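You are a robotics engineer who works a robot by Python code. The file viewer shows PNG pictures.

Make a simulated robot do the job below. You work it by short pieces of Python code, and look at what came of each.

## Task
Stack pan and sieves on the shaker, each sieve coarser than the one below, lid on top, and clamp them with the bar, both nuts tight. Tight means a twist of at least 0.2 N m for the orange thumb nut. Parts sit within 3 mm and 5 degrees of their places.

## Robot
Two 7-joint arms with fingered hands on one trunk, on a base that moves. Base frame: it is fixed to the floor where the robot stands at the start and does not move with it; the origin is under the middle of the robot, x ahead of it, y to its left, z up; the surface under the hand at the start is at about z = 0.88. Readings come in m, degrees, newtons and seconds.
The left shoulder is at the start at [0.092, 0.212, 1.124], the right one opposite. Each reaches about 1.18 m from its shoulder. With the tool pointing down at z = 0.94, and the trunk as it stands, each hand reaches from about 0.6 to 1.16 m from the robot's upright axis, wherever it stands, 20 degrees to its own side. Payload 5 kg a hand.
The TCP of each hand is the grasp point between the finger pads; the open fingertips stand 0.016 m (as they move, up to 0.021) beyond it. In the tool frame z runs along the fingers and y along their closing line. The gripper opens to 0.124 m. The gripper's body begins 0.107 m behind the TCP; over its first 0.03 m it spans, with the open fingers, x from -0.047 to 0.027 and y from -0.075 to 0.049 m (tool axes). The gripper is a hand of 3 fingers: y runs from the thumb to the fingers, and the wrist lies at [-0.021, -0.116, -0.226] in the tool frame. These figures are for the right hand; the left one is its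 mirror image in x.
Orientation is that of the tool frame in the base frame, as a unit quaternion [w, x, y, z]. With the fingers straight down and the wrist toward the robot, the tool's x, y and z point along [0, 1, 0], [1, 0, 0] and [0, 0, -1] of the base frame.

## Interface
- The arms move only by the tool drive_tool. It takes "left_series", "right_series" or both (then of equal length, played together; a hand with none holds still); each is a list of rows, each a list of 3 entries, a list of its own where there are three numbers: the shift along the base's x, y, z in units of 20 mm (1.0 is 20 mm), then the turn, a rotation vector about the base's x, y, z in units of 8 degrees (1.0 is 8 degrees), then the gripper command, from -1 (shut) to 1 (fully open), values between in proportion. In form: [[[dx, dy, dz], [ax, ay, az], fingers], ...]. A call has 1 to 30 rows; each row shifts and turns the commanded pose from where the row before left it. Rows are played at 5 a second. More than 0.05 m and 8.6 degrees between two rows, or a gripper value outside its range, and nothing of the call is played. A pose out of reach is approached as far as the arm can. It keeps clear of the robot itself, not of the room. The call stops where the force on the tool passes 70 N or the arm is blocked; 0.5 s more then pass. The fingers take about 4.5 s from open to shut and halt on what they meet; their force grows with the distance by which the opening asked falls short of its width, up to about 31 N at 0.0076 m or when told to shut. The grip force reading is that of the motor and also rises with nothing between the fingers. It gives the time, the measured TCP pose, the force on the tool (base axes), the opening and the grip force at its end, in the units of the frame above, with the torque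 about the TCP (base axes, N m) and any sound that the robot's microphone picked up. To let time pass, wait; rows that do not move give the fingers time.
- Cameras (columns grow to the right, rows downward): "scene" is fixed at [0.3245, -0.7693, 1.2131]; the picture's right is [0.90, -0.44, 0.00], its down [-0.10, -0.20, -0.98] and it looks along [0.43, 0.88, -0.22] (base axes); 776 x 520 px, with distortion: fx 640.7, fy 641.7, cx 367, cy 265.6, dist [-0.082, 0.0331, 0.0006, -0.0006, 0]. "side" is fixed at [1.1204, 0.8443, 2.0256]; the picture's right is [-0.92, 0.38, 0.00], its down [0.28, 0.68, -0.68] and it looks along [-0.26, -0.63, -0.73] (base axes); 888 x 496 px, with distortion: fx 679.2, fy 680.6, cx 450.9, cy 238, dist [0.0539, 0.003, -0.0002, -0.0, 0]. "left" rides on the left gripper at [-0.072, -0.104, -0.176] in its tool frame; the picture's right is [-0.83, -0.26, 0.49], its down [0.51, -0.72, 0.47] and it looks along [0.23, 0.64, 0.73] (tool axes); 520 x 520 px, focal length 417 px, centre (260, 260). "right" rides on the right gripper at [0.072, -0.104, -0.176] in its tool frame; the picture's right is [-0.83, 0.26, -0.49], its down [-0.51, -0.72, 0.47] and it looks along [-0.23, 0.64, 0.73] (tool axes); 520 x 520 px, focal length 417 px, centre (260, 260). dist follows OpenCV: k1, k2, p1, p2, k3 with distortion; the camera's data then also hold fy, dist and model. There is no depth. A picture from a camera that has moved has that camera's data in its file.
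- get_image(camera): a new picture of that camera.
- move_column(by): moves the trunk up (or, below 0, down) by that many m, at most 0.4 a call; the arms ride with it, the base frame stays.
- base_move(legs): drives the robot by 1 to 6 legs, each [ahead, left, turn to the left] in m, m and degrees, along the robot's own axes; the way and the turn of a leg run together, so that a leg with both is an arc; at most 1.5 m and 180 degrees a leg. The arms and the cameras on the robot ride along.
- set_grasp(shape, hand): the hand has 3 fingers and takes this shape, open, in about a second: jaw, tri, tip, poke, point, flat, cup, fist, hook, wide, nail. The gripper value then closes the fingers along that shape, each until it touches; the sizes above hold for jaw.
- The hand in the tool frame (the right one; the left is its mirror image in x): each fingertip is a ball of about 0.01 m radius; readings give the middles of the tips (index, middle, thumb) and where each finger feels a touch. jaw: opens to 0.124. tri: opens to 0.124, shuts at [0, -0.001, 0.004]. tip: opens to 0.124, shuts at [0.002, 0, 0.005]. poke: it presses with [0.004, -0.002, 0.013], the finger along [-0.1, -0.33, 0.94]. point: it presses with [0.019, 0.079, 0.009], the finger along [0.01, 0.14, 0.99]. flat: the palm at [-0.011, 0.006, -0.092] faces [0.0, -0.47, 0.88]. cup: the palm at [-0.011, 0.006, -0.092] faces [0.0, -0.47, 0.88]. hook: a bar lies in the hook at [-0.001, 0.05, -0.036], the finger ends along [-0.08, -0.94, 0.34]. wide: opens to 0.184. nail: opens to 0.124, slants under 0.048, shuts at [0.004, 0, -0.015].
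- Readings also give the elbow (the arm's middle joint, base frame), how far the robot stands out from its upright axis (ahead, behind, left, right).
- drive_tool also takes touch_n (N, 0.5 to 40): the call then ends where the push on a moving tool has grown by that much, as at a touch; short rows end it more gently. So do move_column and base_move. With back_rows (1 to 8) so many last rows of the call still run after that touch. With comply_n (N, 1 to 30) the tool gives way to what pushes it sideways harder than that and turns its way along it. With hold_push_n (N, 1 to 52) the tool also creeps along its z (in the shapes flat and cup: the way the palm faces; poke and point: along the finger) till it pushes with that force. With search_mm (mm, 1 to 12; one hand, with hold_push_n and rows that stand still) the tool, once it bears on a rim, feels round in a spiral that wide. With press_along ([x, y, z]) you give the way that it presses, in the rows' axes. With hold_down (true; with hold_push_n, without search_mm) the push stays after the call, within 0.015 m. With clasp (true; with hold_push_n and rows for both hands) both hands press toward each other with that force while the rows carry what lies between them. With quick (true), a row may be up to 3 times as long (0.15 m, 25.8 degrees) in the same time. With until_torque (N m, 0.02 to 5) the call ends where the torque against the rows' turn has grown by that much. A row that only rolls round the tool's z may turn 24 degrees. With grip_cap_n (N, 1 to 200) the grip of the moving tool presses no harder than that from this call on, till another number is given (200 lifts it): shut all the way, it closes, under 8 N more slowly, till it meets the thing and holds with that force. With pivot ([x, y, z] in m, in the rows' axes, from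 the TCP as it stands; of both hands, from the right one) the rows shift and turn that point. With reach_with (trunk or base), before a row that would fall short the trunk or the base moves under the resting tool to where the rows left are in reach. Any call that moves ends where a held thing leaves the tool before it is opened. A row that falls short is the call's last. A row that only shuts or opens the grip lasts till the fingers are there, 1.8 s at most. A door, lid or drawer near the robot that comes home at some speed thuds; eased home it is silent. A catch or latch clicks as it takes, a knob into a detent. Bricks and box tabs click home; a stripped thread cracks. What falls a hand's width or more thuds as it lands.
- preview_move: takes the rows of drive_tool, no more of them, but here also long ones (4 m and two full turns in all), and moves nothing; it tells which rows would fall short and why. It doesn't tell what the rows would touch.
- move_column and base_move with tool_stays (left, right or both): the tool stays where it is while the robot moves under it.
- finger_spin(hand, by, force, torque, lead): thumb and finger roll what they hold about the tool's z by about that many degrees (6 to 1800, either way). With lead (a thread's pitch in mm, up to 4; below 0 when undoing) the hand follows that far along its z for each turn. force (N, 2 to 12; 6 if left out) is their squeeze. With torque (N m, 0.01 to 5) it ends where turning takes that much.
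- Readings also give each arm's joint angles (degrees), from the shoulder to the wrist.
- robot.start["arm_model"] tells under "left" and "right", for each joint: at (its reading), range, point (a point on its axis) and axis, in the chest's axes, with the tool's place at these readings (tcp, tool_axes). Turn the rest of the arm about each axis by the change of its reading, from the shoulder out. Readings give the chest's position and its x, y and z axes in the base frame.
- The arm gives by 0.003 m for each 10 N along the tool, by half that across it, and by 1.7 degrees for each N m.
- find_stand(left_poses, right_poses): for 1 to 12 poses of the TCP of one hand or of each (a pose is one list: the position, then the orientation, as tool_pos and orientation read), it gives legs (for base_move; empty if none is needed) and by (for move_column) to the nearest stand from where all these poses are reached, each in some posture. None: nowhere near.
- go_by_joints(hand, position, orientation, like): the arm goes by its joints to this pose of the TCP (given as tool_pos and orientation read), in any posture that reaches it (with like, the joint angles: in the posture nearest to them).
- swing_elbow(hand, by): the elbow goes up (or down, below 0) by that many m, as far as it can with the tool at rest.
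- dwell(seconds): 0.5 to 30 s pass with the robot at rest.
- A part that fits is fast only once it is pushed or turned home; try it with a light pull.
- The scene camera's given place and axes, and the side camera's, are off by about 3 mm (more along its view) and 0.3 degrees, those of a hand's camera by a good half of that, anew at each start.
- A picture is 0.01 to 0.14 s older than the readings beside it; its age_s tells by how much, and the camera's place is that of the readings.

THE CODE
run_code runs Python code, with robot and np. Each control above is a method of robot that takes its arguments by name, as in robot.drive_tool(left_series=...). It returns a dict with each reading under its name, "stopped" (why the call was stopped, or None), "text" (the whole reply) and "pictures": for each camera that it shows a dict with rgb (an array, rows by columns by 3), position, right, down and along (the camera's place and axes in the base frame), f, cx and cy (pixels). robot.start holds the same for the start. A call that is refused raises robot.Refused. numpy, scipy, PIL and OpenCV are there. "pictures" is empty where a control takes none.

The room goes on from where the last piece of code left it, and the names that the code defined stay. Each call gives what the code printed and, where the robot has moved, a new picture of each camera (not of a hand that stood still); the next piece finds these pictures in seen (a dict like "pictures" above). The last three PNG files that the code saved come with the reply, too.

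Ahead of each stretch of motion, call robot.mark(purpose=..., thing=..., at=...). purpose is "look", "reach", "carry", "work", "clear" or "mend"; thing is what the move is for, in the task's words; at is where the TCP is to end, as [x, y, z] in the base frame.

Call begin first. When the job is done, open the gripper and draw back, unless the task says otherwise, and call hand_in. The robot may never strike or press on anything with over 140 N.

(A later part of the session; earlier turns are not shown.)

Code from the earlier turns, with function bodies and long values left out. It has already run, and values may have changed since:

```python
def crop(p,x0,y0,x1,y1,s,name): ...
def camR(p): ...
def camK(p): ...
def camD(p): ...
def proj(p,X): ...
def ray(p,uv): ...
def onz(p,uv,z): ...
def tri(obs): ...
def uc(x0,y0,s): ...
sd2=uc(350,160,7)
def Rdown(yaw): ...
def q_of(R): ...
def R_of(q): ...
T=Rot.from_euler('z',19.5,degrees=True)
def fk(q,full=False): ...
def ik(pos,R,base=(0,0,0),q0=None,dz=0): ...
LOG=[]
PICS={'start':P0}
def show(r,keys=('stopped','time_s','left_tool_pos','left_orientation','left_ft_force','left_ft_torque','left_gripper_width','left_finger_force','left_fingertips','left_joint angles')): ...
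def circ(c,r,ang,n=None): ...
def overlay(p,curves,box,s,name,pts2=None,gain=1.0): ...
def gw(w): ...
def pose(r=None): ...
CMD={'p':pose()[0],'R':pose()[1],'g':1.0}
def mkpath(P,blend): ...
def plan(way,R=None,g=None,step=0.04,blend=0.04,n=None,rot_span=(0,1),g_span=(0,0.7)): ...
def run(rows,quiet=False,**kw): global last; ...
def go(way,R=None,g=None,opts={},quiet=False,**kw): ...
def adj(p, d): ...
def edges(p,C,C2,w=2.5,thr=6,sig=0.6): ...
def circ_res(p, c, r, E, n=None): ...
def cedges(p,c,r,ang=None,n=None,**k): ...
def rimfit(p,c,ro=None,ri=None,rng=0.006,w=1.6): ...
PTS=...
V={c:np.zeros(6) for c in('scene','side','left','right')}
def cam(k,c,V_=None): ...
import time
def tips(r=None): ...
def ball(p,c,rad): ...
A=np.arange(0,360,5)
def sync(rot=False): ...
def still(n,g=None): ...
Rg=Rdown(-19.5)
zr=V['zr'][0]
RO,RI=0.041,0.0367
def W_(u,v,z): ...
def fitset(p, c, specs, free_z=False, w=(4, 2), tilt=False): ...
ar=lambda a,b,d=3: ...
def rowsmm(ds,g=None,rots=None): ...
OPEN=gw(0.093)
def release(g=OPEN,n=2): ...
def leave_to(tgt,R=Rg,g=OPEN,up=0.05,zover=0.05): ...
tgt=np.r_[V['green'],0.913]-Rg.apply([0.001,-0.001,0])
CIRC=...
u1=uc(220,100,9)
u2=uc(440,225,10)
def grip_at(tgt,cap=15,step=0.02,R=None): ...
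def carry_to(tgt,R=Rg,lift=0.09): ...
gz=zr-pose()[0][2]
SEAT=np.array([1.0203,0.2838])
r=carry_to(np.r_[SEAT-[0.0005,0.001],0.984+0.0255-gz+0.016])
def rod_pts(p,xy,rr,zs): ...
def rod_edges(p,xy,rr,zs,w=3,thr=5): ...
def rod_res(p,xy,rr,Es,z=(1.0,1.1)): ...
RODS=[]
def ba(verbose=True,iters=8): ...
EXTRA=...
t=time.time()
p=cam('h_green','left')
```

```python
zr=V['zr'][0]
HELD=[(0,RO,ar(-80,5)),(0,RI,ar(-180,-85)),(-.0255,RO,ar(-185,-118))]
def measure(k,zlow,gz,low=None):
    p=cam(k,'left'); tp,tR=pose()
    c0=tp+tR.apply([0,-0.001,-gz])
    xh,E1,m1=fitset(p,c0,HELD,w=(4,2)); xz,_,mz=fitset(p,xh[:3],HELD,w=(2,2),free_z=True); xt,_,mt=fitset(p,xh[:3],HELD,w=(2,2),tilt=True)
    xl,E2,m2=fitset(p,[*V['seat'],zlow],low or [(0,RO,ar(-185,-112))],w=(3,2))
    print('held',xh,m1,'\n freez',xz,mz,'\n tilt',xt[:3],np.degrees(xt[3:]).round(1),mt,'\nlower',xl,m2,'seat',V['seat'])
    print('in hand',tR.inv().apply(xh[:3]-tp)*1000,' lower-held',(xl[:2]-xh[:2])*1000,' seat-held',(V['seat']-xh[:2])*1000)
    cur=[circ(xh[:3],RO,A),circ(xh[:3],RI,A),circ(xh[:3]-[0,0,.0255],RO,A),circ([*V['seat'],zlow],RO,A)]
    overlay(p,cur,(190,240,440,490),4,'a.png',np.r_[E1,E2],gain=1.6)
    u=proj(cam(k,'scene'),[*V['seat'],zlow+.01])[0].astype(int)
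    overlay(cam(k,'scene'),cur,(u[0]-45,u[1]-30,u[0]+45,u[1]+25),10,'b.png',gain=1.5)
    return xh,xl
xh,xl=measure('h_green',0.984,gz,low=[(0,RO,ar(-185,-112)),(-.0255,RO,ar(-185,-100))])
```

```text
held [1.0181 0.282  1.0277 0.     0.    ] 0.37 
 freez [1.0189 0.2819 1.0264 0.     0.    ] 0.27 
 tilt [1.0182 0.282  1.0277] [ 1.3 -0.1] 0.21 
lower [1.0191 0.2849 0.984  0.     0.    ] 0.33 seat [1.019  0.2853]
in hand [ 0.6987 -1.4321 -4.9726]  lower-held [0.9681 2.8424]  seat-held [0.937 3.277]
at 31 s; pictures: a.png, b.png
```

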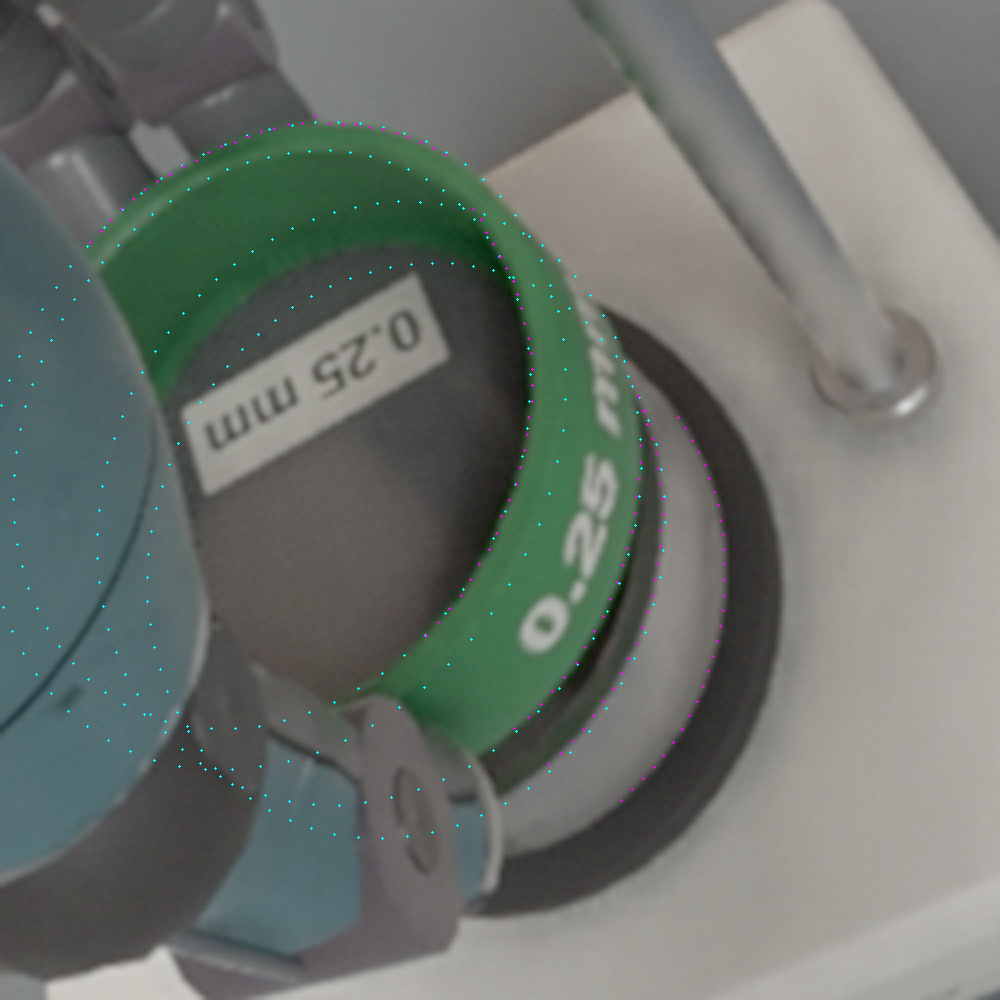

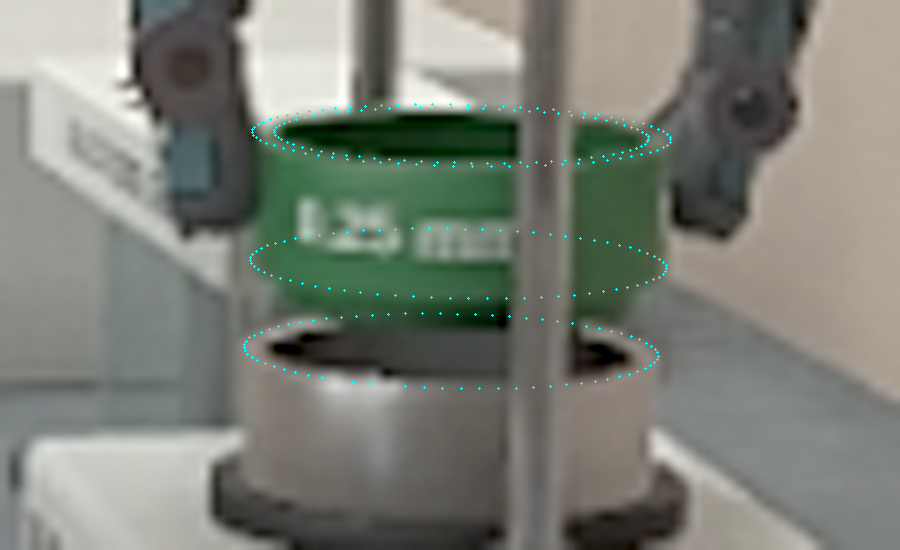

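```python
import io,contextlib
u3=uc(190,20,8)
V['rodRtop']=np.array([1.155])
def snap(k,cams=('left','scene','side')): PICS[k]={c:robot.get_image(camera=c)['pictures'][c] for c in cams}
def locate(k,ring=True):
    global RODS,CIRC
    for w1,w2 in((7,3.5),(2.5,2)):
        RODS=[a for a in RODS if a[0]!=k]; CIRC=[a for a in CIRC if a[0]!=k]
        p=cam(k,'left')
        RODS.append((k,'left','rodR',rod_edges(p,V['rodR'],V['rr'][0],np.arange(1.06,1.12,.002),w=w1)))
        if ring: CIRC.append((k,'left','seat','zb','rro',cedges(p,[*V['seat'],V['zb'][0]],V['rro'][0],ar(-180,-105),w=w2)))
        with contextlib.redirect_stdout(io.StringIO()): ba(iters=4)
    n=V[('n',k,'left')]; print(k,'pose noise',(n[:3]*1000).round(1),np.degrees(n[3:]).round(2))
def stage1(dxy,zhome,above=0.0095):
    dz=(zhome+above-pose()[0][2])*1000
    return run(rowsmm([[dxy[0]*.5,dxy[1]*.5,dz*.35],[dxy[0]*.5,dxy[1]*.5,dz*.35],[0,0,dz*.3]]),quiet=True)
zh=0.984+0.0255-gz
r=stage1([0.6,2.4],zh)
snap('s_green'); locate('s_green')
xh,xl=measure('s_green',0.984,gz,low=[(-.0255,RO,ar(-185,-100))])
```

```text
cmd [1.0204 0.2852 1.0119] meas-cmd mm [ 0.4 -0.6  0.9] rot [ 0.07 -0.09 -0.04] stopped None
s_green pose noise [ 0.1 -0.1 -0.1] [-0.01  0.04 -0.04]
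held [1.0188 0.2853 1.0178 0.     0.    ] 0.36 
 freez [1.0194 0.2851 1.0168 0.     0.    ] 0.27 
 tilt [1.0188 0.2852 1.0178] [ 1.1 -0.2] 0.2 
lower [1.019  0.2848 0.984  0.     0.    ] 0.04 seat [1.019  0.2854]
in hand [ 0.0055 -2.1668 -4.9739]  lower-held [ 0.2019 -0.5101]  seat-held [0.251  0.0321]
at 32 s; pictures: scene, left, side, a.png, b.png
```

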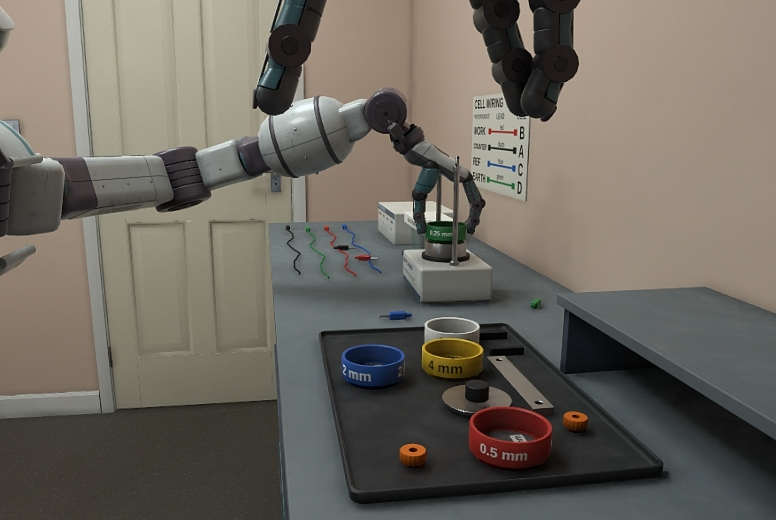

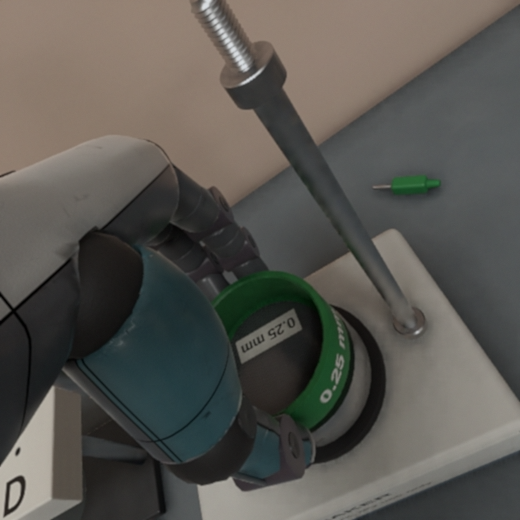

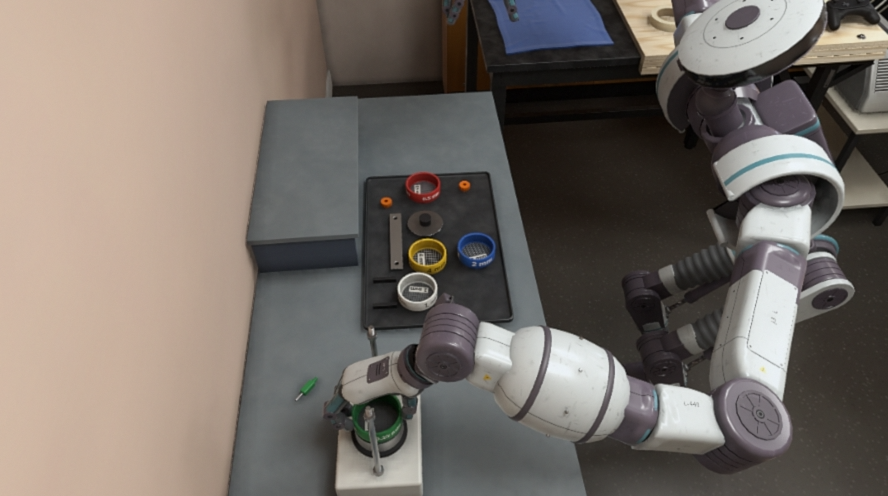

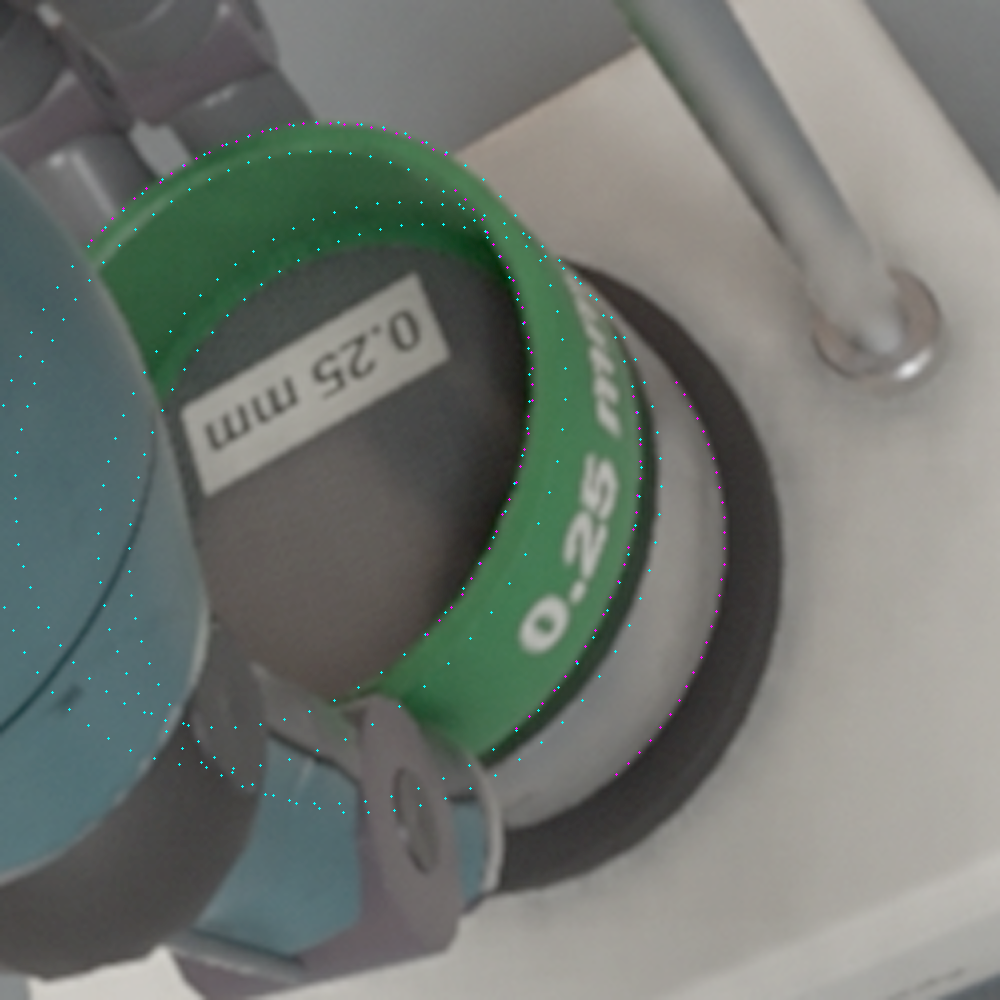

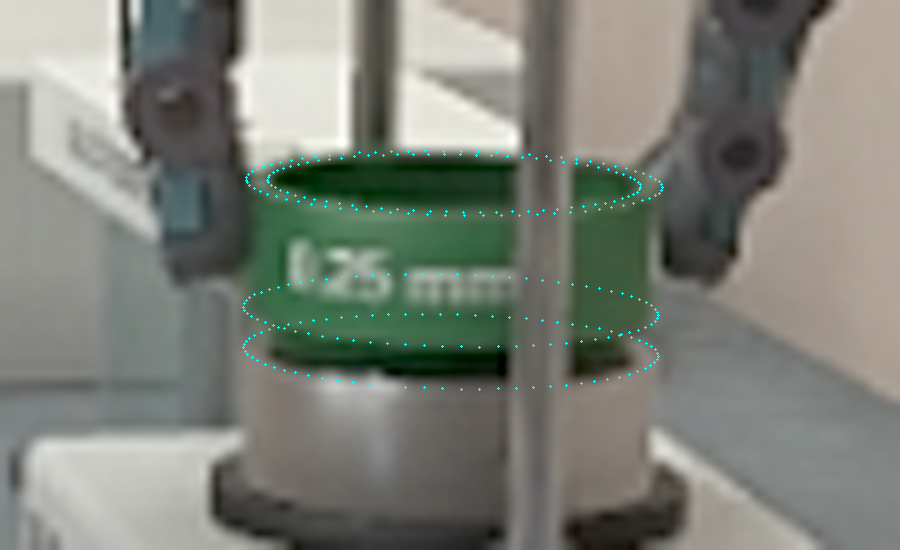

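```python
def set_in(dxy,depth,touch=6):
    ds=[[dxy[0],dxy[1],-1.5]]; rest=depth-1.5
    while rest>0:
        s_=2.0 if rest>6 else 1.2; ds.append([0,0,-s_]); rest-=s_
    r=run(rowsmm(ds),touch_n=touch,quiet=True)
    print({k:r.get(k) for k in('left_tool_pos','left_ft_force','left_ft_torque','left_gripper_width')}); print([l for l in r['text'].split('\n') if 'sound' in l or 'heard' in l])
    return r
r=set_in([0.1,-0.3],11.5)
snap('t_green'); locate('t_green')
xh,xl=measure('t_green',0.985,gz,low=[(-.0265,RO,ar(-185,-100))])
```

```text
cmd [1.0205 0.2849 1.0004] meas-cmd mm [0.8 0.2 3.5] rot [ 0.07 -0.09 -0.04] stopped None
{'left_tool_pos': [1.0213, 0.2851, 1.0039], 'left_ft_force': [0.5, 1.0, 5.1], 'left_ft_torque': [-0.02, 0.12, 0.01], 'left_gripper_width': 0.0719}
[]
t_green pose noise [-0.5  1.  -0.1] [ 0.14  0.06 -0.01]
held [1.0199 0.2845 1.0089 0.     0.    ] 0.43 
 freez [1.0203 0.2844 1.0081 0.     0.    ] 0.38 
 tilt [1.0199 0.2845 1.0089] [ 1.1 -0.5] 0.19 
lower [1.0193 0.2843 0.985  0.     0.    ] 0.06 seat [1.019 0.285]
in hand [-1.0444 -1.156  -4.9745]  lower-held [-0.5937 -0.1836]  seat-held [-0.8772  0.5238]
at 34 s; pictures: scene, left, side, a.png, b.png
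```

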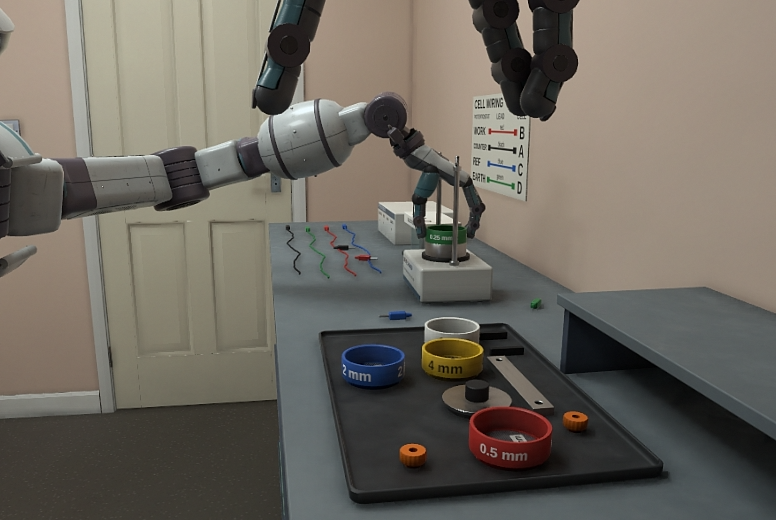

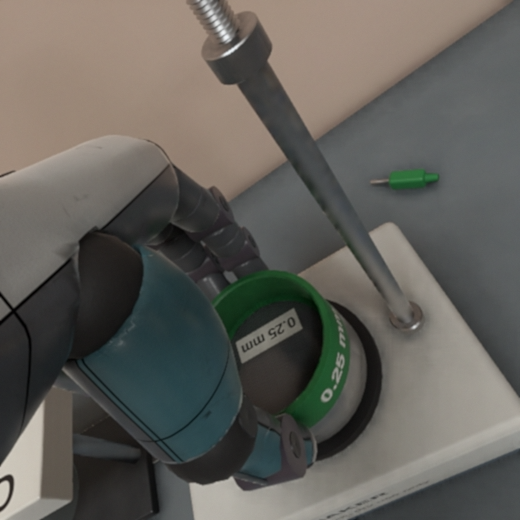

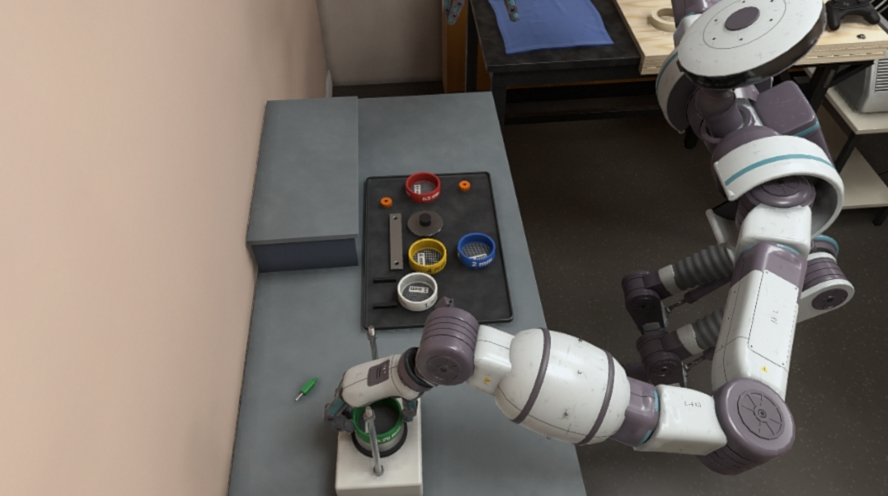

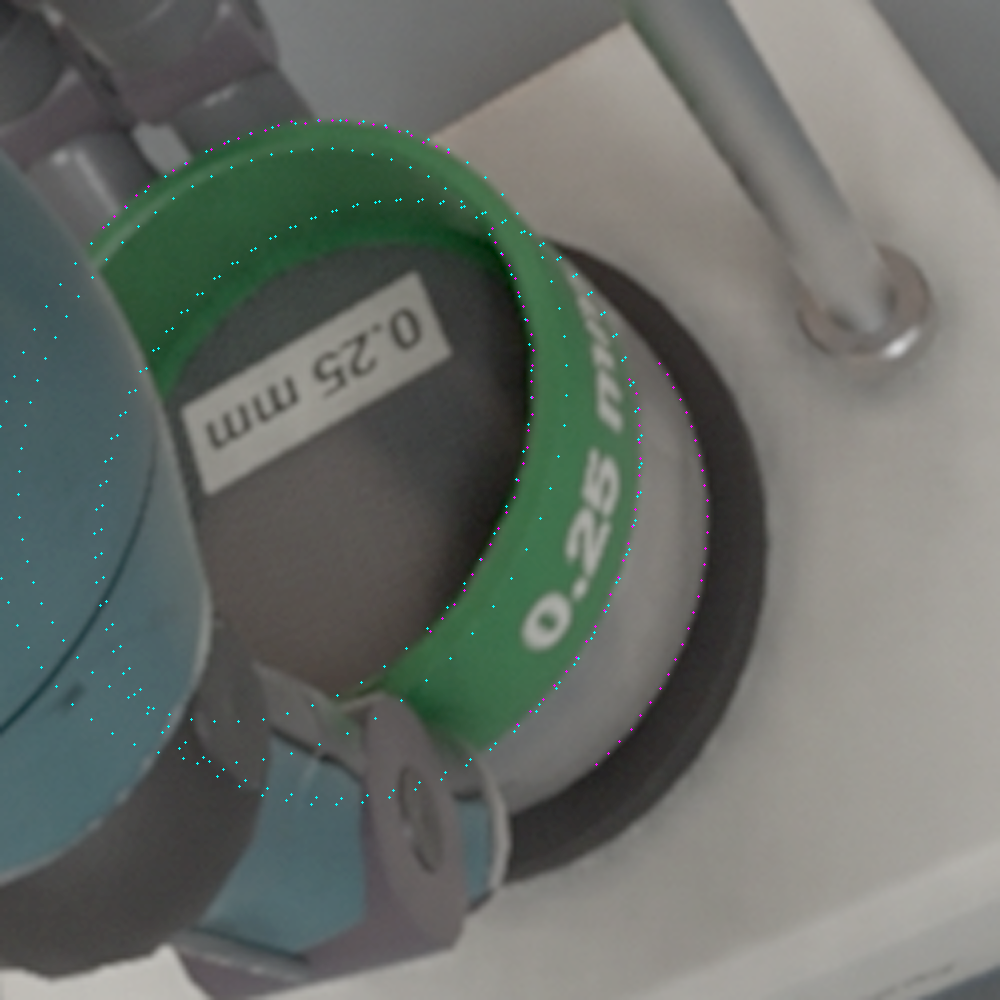

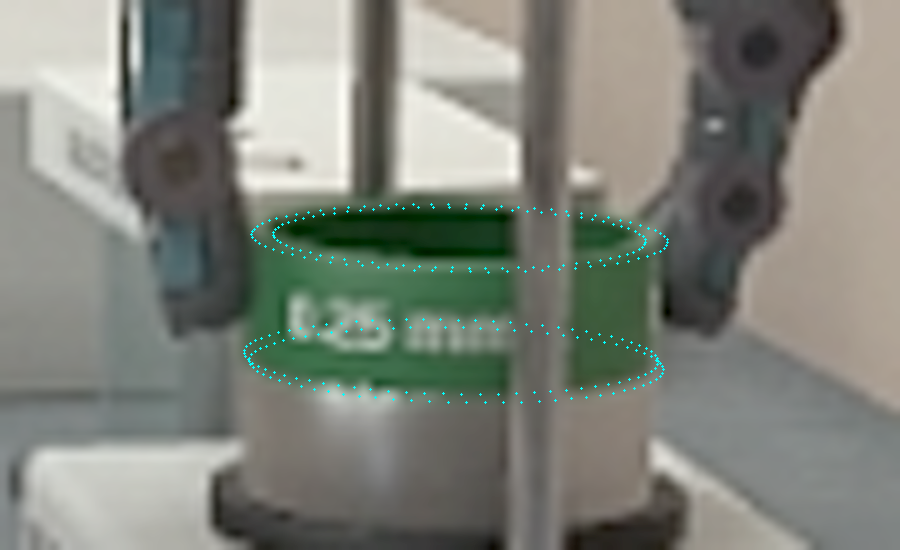

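```python
HELD=[(0,RO,ar(-80,5)),(0,RI,ar(-180,-85)),(-.025,RO,ar(-185,-118))]
def close_on(cap=15):
    r=run(still(1,-1),grip_cap_n=cap,quiet=True)
    print({k:r.get(k) for k in('left_tool_pos','left_gripper_width','left_finger_force','left_fingertips','left_touch','left_ft_force')}); return r
def carry_to(tgt,R=Rg,lift=0.09):
    p0=CMD['p'].copy(); tu,tv,_=T.apply(tgt)
    way=[p0+[0,0,lift],W_(0.73,tv,tgt[2]+0.022),np.array(tgt)+[0,0,0.02],tgt]
    rows=plan(way,R,blend=[0.045,0.07,0.018],step=0.04,rot_span=(0.12,0.7))[0]
    t=robot.preview_move(left_series=rows)['text']; assert t.startswith('every row'),t
    r=run(rows,quiet=True); print({k:r.get(k) for k in('left_tool_pos','left_gripper_width','left_finger_force','left_touch','left_ft_force','left_elbow')}); return r
def next_sieve(prev,name,xy,zlow,Rp=Rg):
    global gz
    robot.mark(purpose='clear',thing=prev,at=(pose()[0]+[0,0,0.05]).tolist())
    r=run(rowsmm([[0,0,1.5]],g=OPEN)+still(1,OPEN),quiet=True); assert r['left_gripper_width']>0.088,r['text']
    tgt=np.r_[xy,0.9125]-Rp.apply([0.0005,-0.0015,0])
    rows=leave_to(tgt,R=Rp,zover=0.085); t=robot.preview_move(left_series=rows)['text']; assert t.startswith('every row'),t
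    robot.mark(purpose='reach',thing=name,at=tgt.tolist())
    r=run(rows,quiet=True); print('elbow',T.apply(r['left_elbow']))
    assert not r['stopped'] and np.linalg.norm(r['left_ft_force'])<3 and np.linalg.norm(pose()[0]-tgt)<0.0035,r['text']
    snap('at_'+name)
    r=close_on(); assert 0.066<r['left_gripper_width']<0.08 and r['left_finger_force']>10
    gz=zr-(pose()[0][2]+LOG[-2]['left_tool_pos'][2])/2; print('rim above TCP',gz)
    zh=zlow+0.025-gz
    robot.mark(purpose='carry',thing=name,at=[*SEAT,zh])
    return carry_to(np.r_[SEAT,zh+0.0105])
SEAT=np.array([1.0204,0.2846])
r=next_sieve('0.25 mm sieve','0.5 mm sieve',V['red'],1.009)
snap('h_red'); locate('h_red')
xh,xl=measure('h_red',1.009,gz,low=[(-.025,RO,ar(-185,-110))])
```

```text
cmd [1.0205 0.2849 1.0019] meas-cmd mm [-1.3  0.3  1.1] rot [ 0.07 -0.09 -0.04] stopped None
Traceback (most recent call last):
  File "code28", line 28, in <module>
    r=next_sieve('0.25 mm sieve','0.5 mm sieve',V['red'],1.009)
  File "code28", line 15, in next_sieve
    r=run(rowsmm([[0,0,1.5]],g=OPEN)+still(1,OPEN),quiet=True); assert r['left_gripper_width']>0.088,r['text']
                                                                       ^^^^^^^^^^^^^^^^^^^^^^^^^^^^^
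AssertionError: time_s: 34.4
left_tool_pos: [1.0192, 0.2852, 1.003]
left_orientation: [0.0, 0.817, 0.577, 0.001]
left_ft_force: [0.3, 0.6, 0.2]
left_ft_torque: [0.02, -0.02, 0.01]
left_gripper_width: 0.0771
left_finger_force: 0.1
left_shape: jaw
left_fingertips: [[-0.0089, 0.0491, 0.0043], [0.016, 0.048, 0.0046], [0.0002, -0.0509, 0.0035]]
left_joint angles: [115.2, 68.8, -64.1, 84.2, 75.3, -70.8, 15.1]
left_elbow: [0.5462, 0.5553, 1.1058]
right_tool_pos: [0.5067, -0.4519, 1.2327]
right_orientation: [0.001, 0.823, 0.569, 0.001]
right_ft_force: [0.1, -0.2, -0.9]
right_ft_torque: [-0.04, -0.01, 0.01]
right_gripper_width: 0.1237
right_finger_force: 0.0
right_shape: jaw
right_fingertips: [[0.0088, 0.0706, 0.0043], [-0.0164, 0.0722, 0.0051], [0.0001, -0.0718, 0.0016]]
right_joint angles: [29.2, 123.7, 33.1, 117.5, 106.4, -67.0, 45.2]
right_elbow: [-0.0271, -0.5562, 1.3979]
left joints allow a turn about the tool's z of: [100.0, -150.0]
trunk travel left (down, up): [-0.314, 0.25]
robot x, y, heading: [0.0455, 0.0534, -20.6]
stands out: [0.919, 0.292, 0.726, 0.696]
chest position: [0.1141, 0.0269, 1.1326]
chest axes: [[0.7717, -0.291, -0.5655], [0.3528, 0.9357, 0.0], [0.5291, -0.1995, 0.8248]]
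at 34 s; pictures: scene, left, side
```

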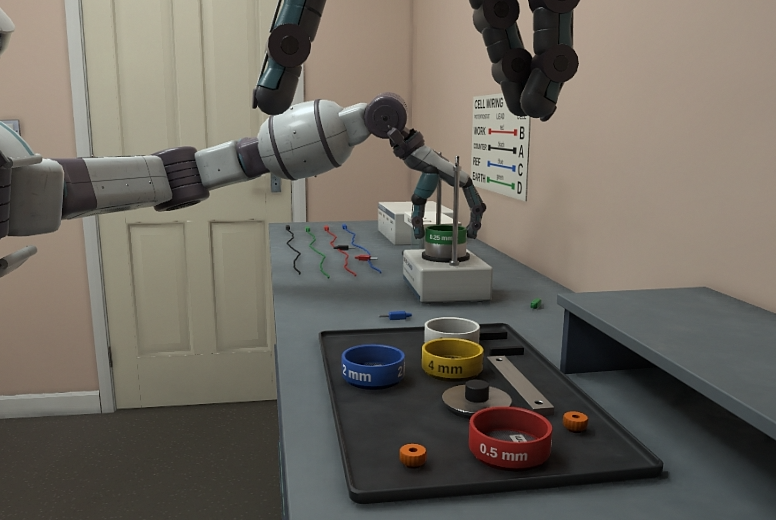

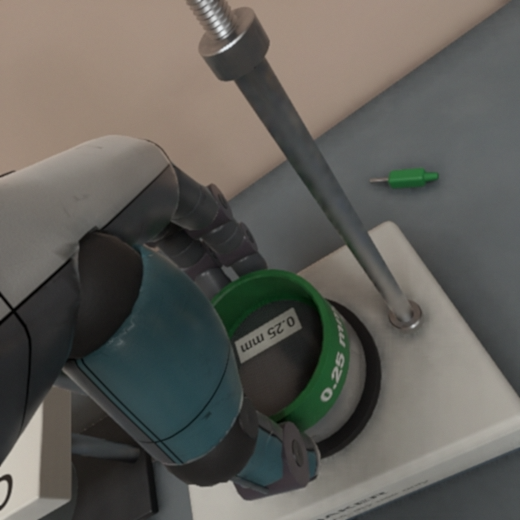

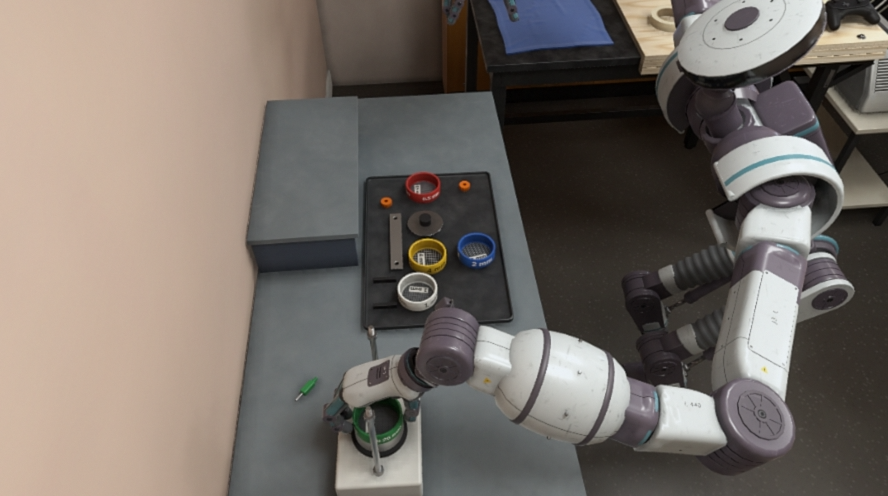

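```python
def next_sieve(prev,name,xy,zlow,Rp=Rg):
    global gz
    robot.mark(purpose='clear',thing=prev,at=(pose()[0]+[0,0,0.05]).tolist())
    r=run(still(1,OPEN),quiet=True); assert r['left_gripper_width']>0.08,r['text']
    tgt=np.r_[xy,0.9125]-Rp.apply([0.0005,-0.0015,0])
    rows=leave_to(tgt,R=Rp,zover=0.085); t=robot.preview_move(left_series=rows)['text']; assert t.startswith('every row'),t
    robot.mark(purpose='reach',thing=name,at=tgt.tolist())
    r=run(rows,quiet=True); print('elbow',T.apply(r['left_elbow']))
    assert not r['stopped'] and np.linalg.norm(r['left_ft_force'])<3 and np.linalg.norm(pose()[0]-tgt)<0.0035,r['text']
    snap('at_'+name)
    r=close_on(); assert 0.066<r['left_gripper_width']<0.08 and r['left_finger_force']>10
    gz=zr-(pose()[0][2]+LOG[-2]['left_tool_pos'][2])/2; print('rim above TCP',gz)
    zh=zlow+0.025-gz
    robot.mark(purpose='carry',thing=name,at=[*SEAT,zh])
    return carry_to(np.r_[SEAT,zh+0.0105])
r=next_sieve('0.25 mm sieve','0.5 mm sieve',V['red'],1.009)
snap('h_red'); locate('h_red')
xh,xl=measure('h_red',1.009,gz,low=[(-.025,RO,ar(-185,-110))])
```

```text
cmd [1.0205 0.2849 1.0019] meas-cmd mm [-1.2  0.2  0.9] rot [ 0.07 -0.09 -0.04] stopped None
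cmd [ 0.7183 -0.305   0.9125] meas-cmd mm [-0.   0.1 -0.2] rot [ 0.07 -0.09 -0.04] stopped None
elbow [0.5794 0.4031 1.0652]
cmd [ 0.7183 -0.305   0.9125] meas-cmd mm [0.2 0.4 0. ] rot [ 0.07 -0.09 -0.04] stopped None
{'left_tool_pos': [0.7185, -0.3046, 0.9125], 'left_gripper_width': 0.0737, 'left_finger_force': 15.2, 'left_fingertips': [[-0.0079, 0.048, 0.0058], [0.0163, 0.0465, 0.0052], [-0.0001, -0.0471, 0.0042]], 'left_touch': [[-0.0067, 0.0407, 0.005], [0.0139, 0.0387, 0.0047], [-0.002, -0.0399, 0.0042]], 'left_ft_force': [-0.3, -0.4, -0.1]}
rim above TCP 0.006700961410146089
cmd [1.0204 0.2846 1.0378] meas-cmd mm [-0.1 -0.9  0.5] rot [-0.04  0.25 -0.13] stopped None
{'left_tool_pos': [1.0203, 0.2837, 1.0383], 'left_gripper_width': 0.0724, 'left_finger_force': 14.8, 'left_touch': [[-0.0085, 0.0398, 0.0049], [0.0138, 0.0394, 0.0047], [-0.0009, -0.0403, 0.003]], 'left_ft_force': [0.4, 0.4, -0.4], 'left_elbow': [0.5537, 0.5451, 1.1113]}
h_red pose noise [ 0.   0.2 -0. ] [ 0.03 -0.01  0.  ]
held [1.0193 0.2837 1.045  0.     0.    ] 0.33 
 freez [1.0197 0.2836 1.0442 0.     0.    ] 0.24 
 tilt [1.0195 0.2835 1.045 ] [0.8 0.7] 0.19 
lower [1.0191 0.2849 1.009  0.     0.    ] 0.09 seat [1.019 0.285]
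in hand [-0.3457 -0.9648 -6.7004]  lower-held [-0.1988  1.2137]  seat-held [-0.2735  1.2846]
at 47 s; pictures: scene, left, side, a.png, b.png
```

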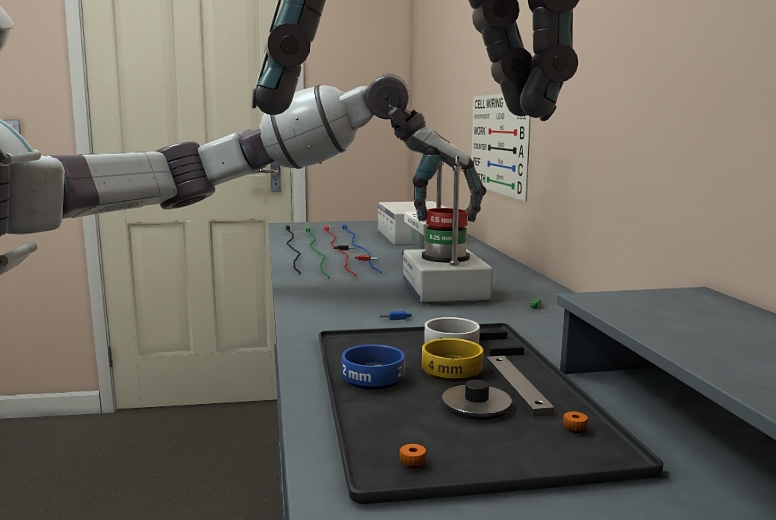

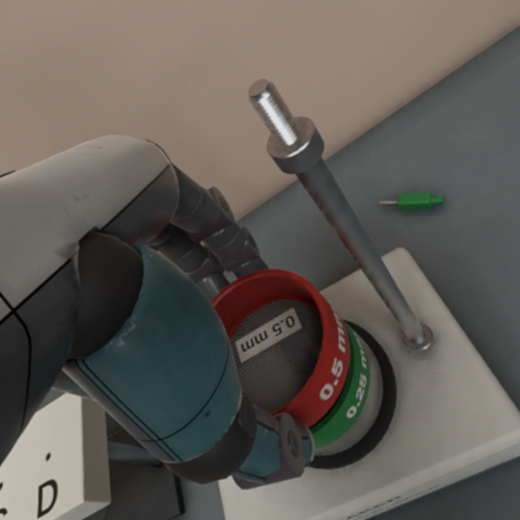

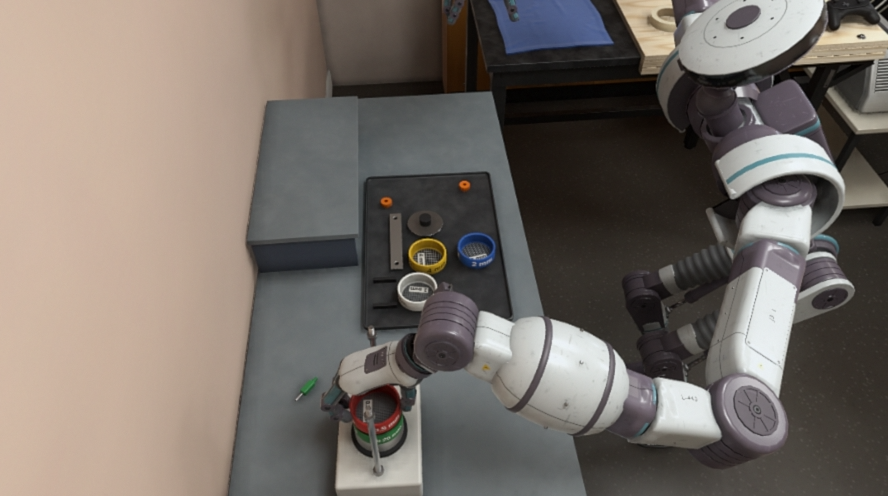

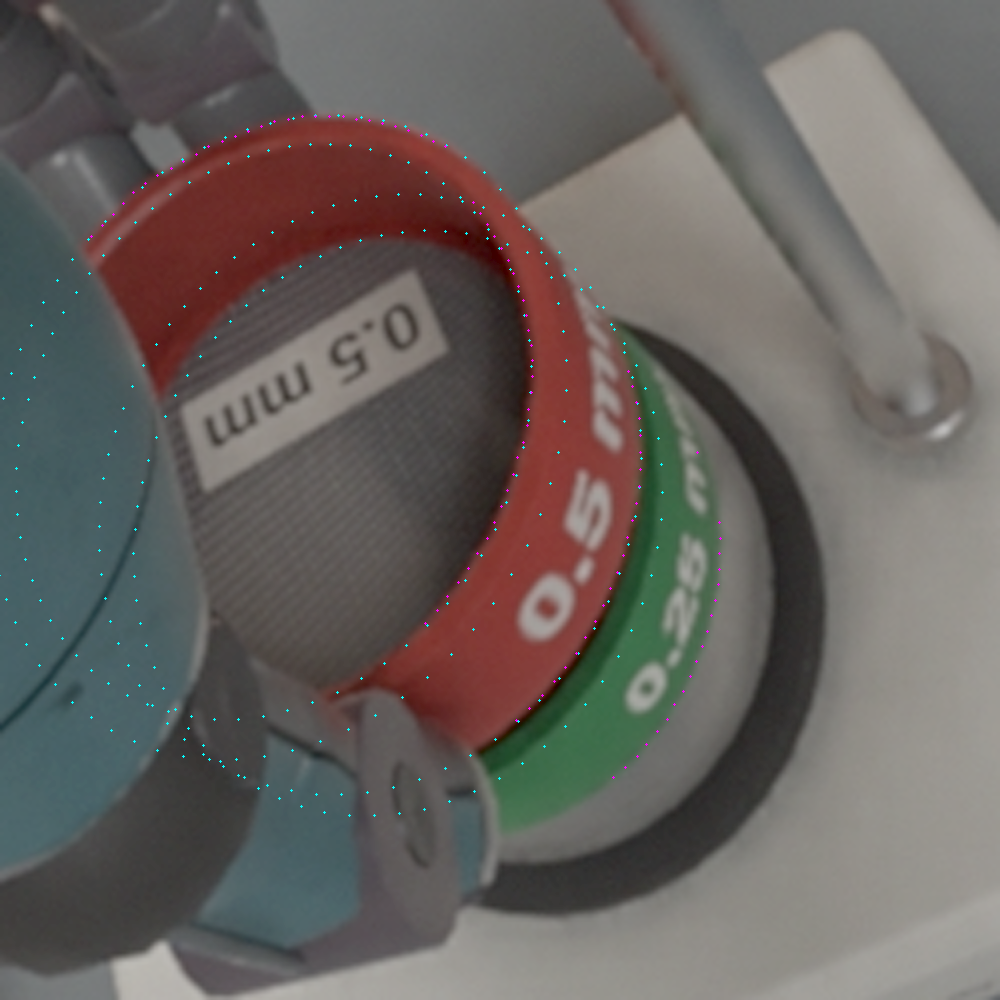

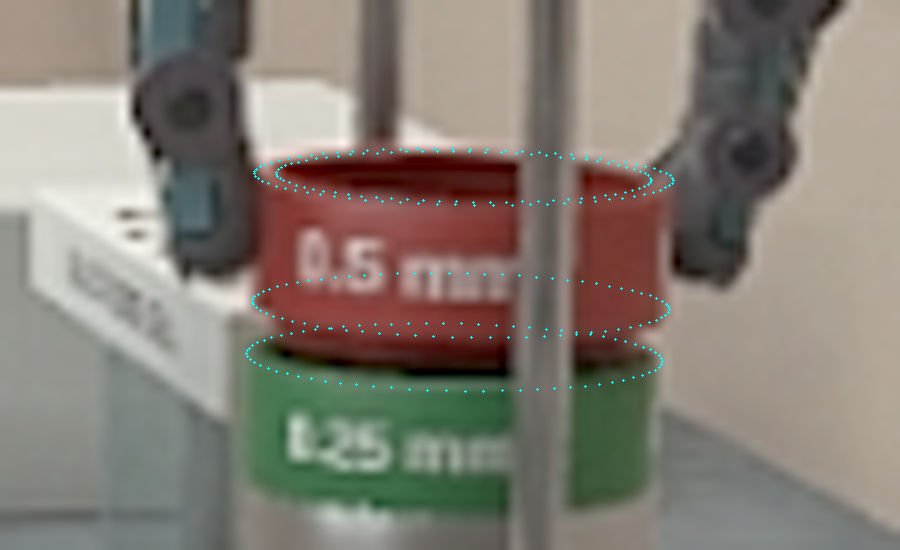

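```python
r=set_in([-0.3,1.0],13.5)
snap('t_red'); locate('t_red')
xh,xl=measure('t_red',1.009,gz,low=[(-.025,RO,ar(-185,-110))])
for c_ in('scene',):
    x,Eo,Ei,m=rimfit(cam('t_red',c_),np.r_[V['white'],zr],rng=0.005); print(x,m)
x,Eo,Ei,m=rimfit(cam('g_pan','left'),np.r_[V['white'],zr],rng=0.005); print(x,m)
print('pads',[T.apply(onz(cam('start','side'),sd2(*u),.895)) for u in((165,835),(325,835),(165,1020),(330,1015))])
```

```text
cmd [1.0201 0.2856 1.0243] meas-cmd mm [ 0.9 -0.3  6.1] rot [-0.15 -0.39  0.03] stopped stopped in row 9 (left hand): the force on the tool changed by as much as was asked; the commanded pose now lies on the row's line, as far along as the tool got
{'left_tool_pos': [1.021, 0.2853, 1.0304], 'left_ft_force': [0.1, 0.3, 1.5], 'left_ft_torque': [-0.06, -0.05, 0.03], 'left_gripper_width': 0.072}
[]
t_red pose noise [-0.6  0.4  0.1] [ 0.04  0.07 -0.  ]
held [1.0181 0.2843 1.0371 0.     0.    ] 0.21 
 freez [1.0183 0.2843 1.0368 0.     0.    ] 0.21 
 tilt [1.0182 0.2843 1.0371] [ 0.6 -0. ] 0.19 
lower [1.0192 0.2847 1.009  0.     0.    ] 0.04 seat [1.0189 0.2849]
in hand [-1.9131 -2.3276 -6.7102]  lower-held [1.0641 0.3767]  seat-held [0.8056 0.5865]
[ 0.8428 -0.0068  0.0408  0.0367] 0.3135961447248635
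[ 0.8429 -0.008   0.0413  0.0367] 0.2888831806581231
pads [array([0.8903, 0.2263, 0.895 ]), array([0.8413, 0.2286, 0.895 ]), array([0.8884, 0.2974, 0.895 ]), array([0.8395, 0.298 , 0.895 ])]
at 49 s; pictures: scene, left, side, a.png, b.png
```

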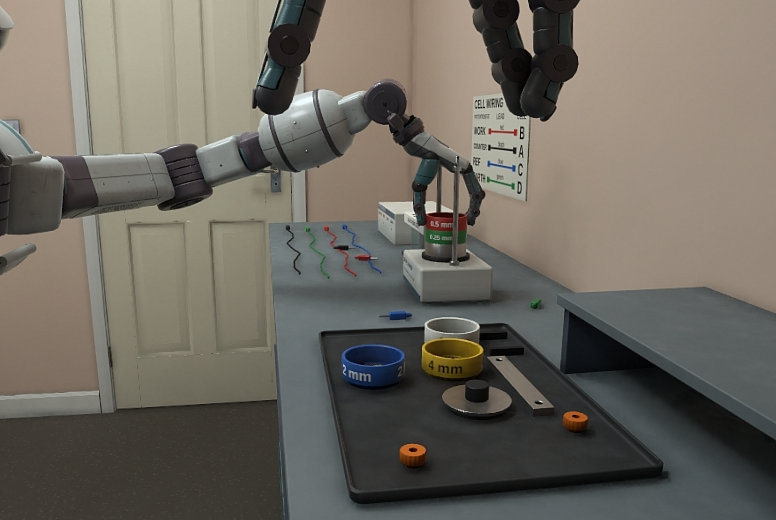

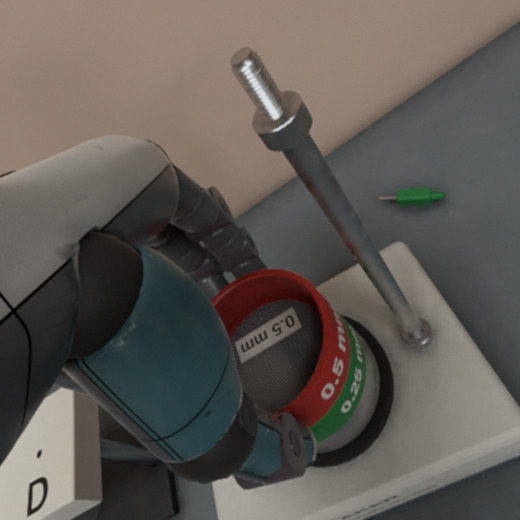

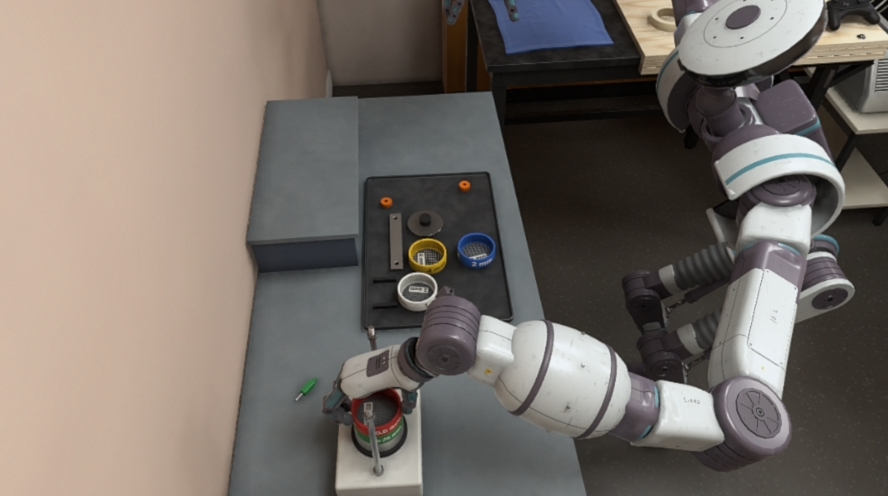

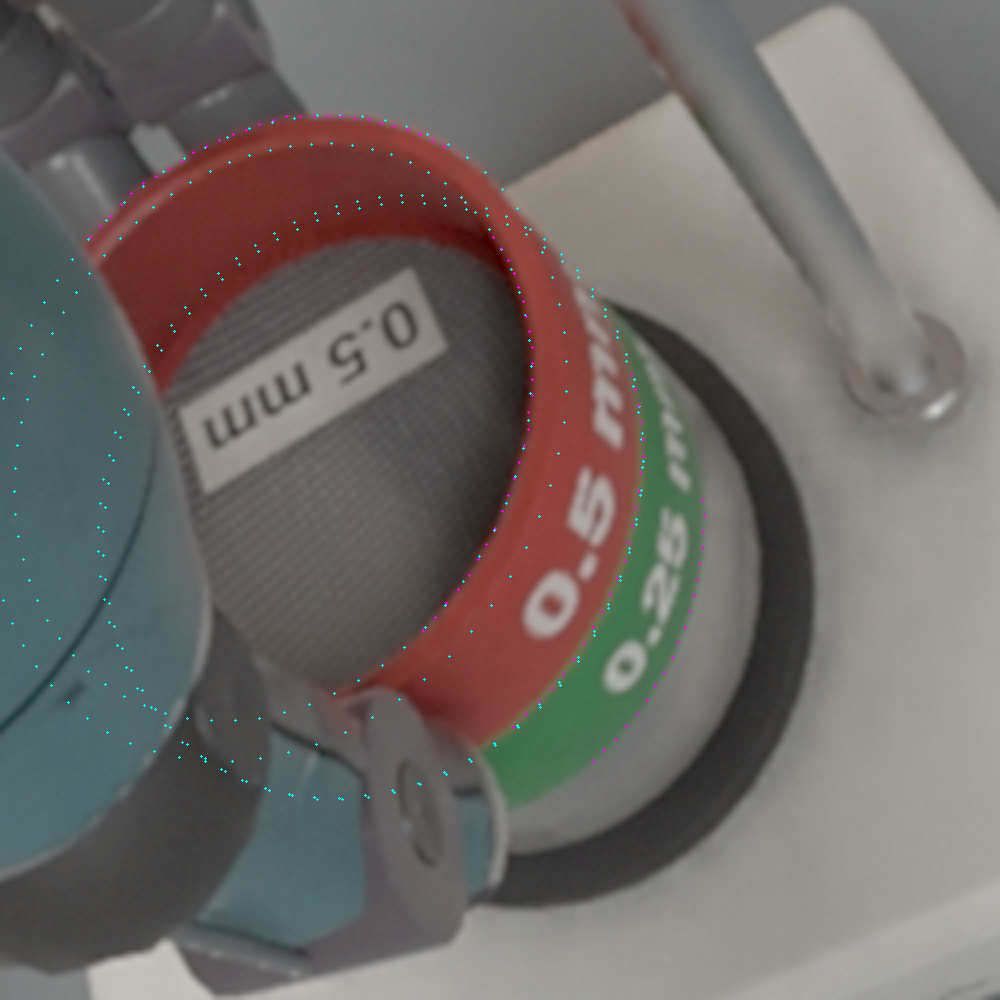

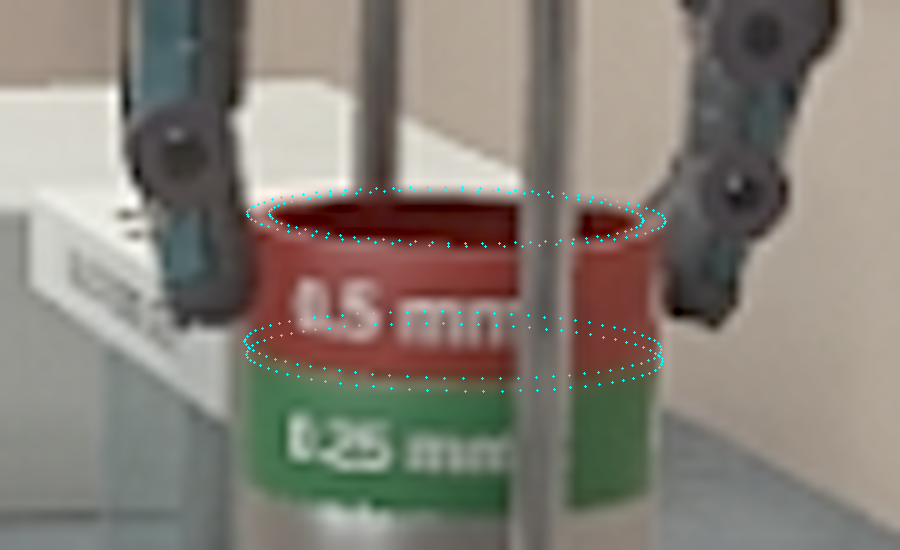

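```python
CMD['p']=np.array([1.0201,0.2856,1.0300])
def set_in(dxy,depth,touch=6):
    ds=[[dxy[0],dxy[1],-1.5]]; rest=depth-1.5
    while rest>0:
        s_=2.0 if rest>6 else 1.2; ds.append([0,0,-s_]); rest-=s_
    xy=CMD['p'][:2]+np.array(dxy)/1000
    r=run(rowsmm(ds),touch_n=touch,quiet=True); CMD['p'][:2]=xy
    print({k:r.get(k) for k in('left_tool_pos','left_ft_force','left_ft_torque','left_gripper_width')}); print([l for l in r['text'].split('\n') if 'sound' in l or 'heard' in l])
    return r
HELD=[(0,RO,ar(-80,5)),(0,RI,ar(-180,-85)),(-.0255,RO,ar(-185,-118))]
r=next_sieve('0.5 mm sieve','1 mm sieve',np.array([0.8427,-0.0075]),1.0375,Rp=Rdown(-29))
snap('h_white'); locate('h_white')
xh,xl=measure('h_white',1.0365,gz,low=[(-.026,RO,ar(-185,-110))])
```

```text
cmd [1.0201 0.2856 1.03  ] meas-cmd mm [-0.2 -0.9 -1.9] rot [0.03 0.16 0.12] stopped None
cmd [ 0.8438 -0.0087  0.9125] meas-cmd mm [ 1.3 -0.   0.3] rot [0.04 0.16 0.02] stopped None
elbow [0.4119 0.6504 1.0567]
cmd [ 0.8438 -0.0087  0.9125] meas-cmd mm [1.3 0.3 0.6] rot [0.04 0.16 0.02] stopped None
{'left_tool_pos': [0.8451, -0.0084, 0.9131], 'left_gripper_width': 0.0736, 'left_finger_force': 15.0, 'left_fingertips': [[-0.0089, 0.0456, 0.0042], [0.016, 0.0439, 0.0057], [0.0005, -0.0505, 0.004]], 'left_touch': [[-0.008, 0.0387, 0.0052], [0.0146, 0.037, 0.0047], [-0.0008, -0.0429, 0.005]], 'left_ft_force': [0.2, -0.8, -0.2]}
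rim above TCP 0.00615096141014615
cmd [1.0204 0.2846 1.0668] meas-cmd mm [ 0.5 -0.4 -1.7] rot [ 0.03  0.16 -0.04] stopped None
{'left_tool_pos': [1.0209, 0.2842, 1.0651], 'left_gripper_width': 0.0728, 'left_finger_force': 15.4, 'left_touch': [[-0.0078, 0.0382, 0.0055], [0.0144, 0.0361, 0.005], [-0.0004, -0.0413, 0.0036]], 'left_ft_force': [0.0, 0.9, -0.9], 'left_elbow': [0.5594, 0.5369, 1.115]}
h_white pose noise [-0.3  0.4  0.1] [0.05 0.01 0.02]
held [1.0186 0.283  1.0713 0.     0.    ] 0.29 
 freez [1.018  0.283  1.0725 0.     0.    ] 0.31 
 tilt [1.0185 0.283  1.0713] [ 0.1 -1.1] 0.16 
lower [1.0186 0.2843 1.0365 0.     0.    ] 0.09 seat [1.019  0.2848]
in hand [-1.9585 -1.8134 -6.1478]  lower-held [0.0883 1.3263]  seat-held [0.4065 1.855 ]
at 59 s; pictures: scene, left, side, a.png, b.png
```

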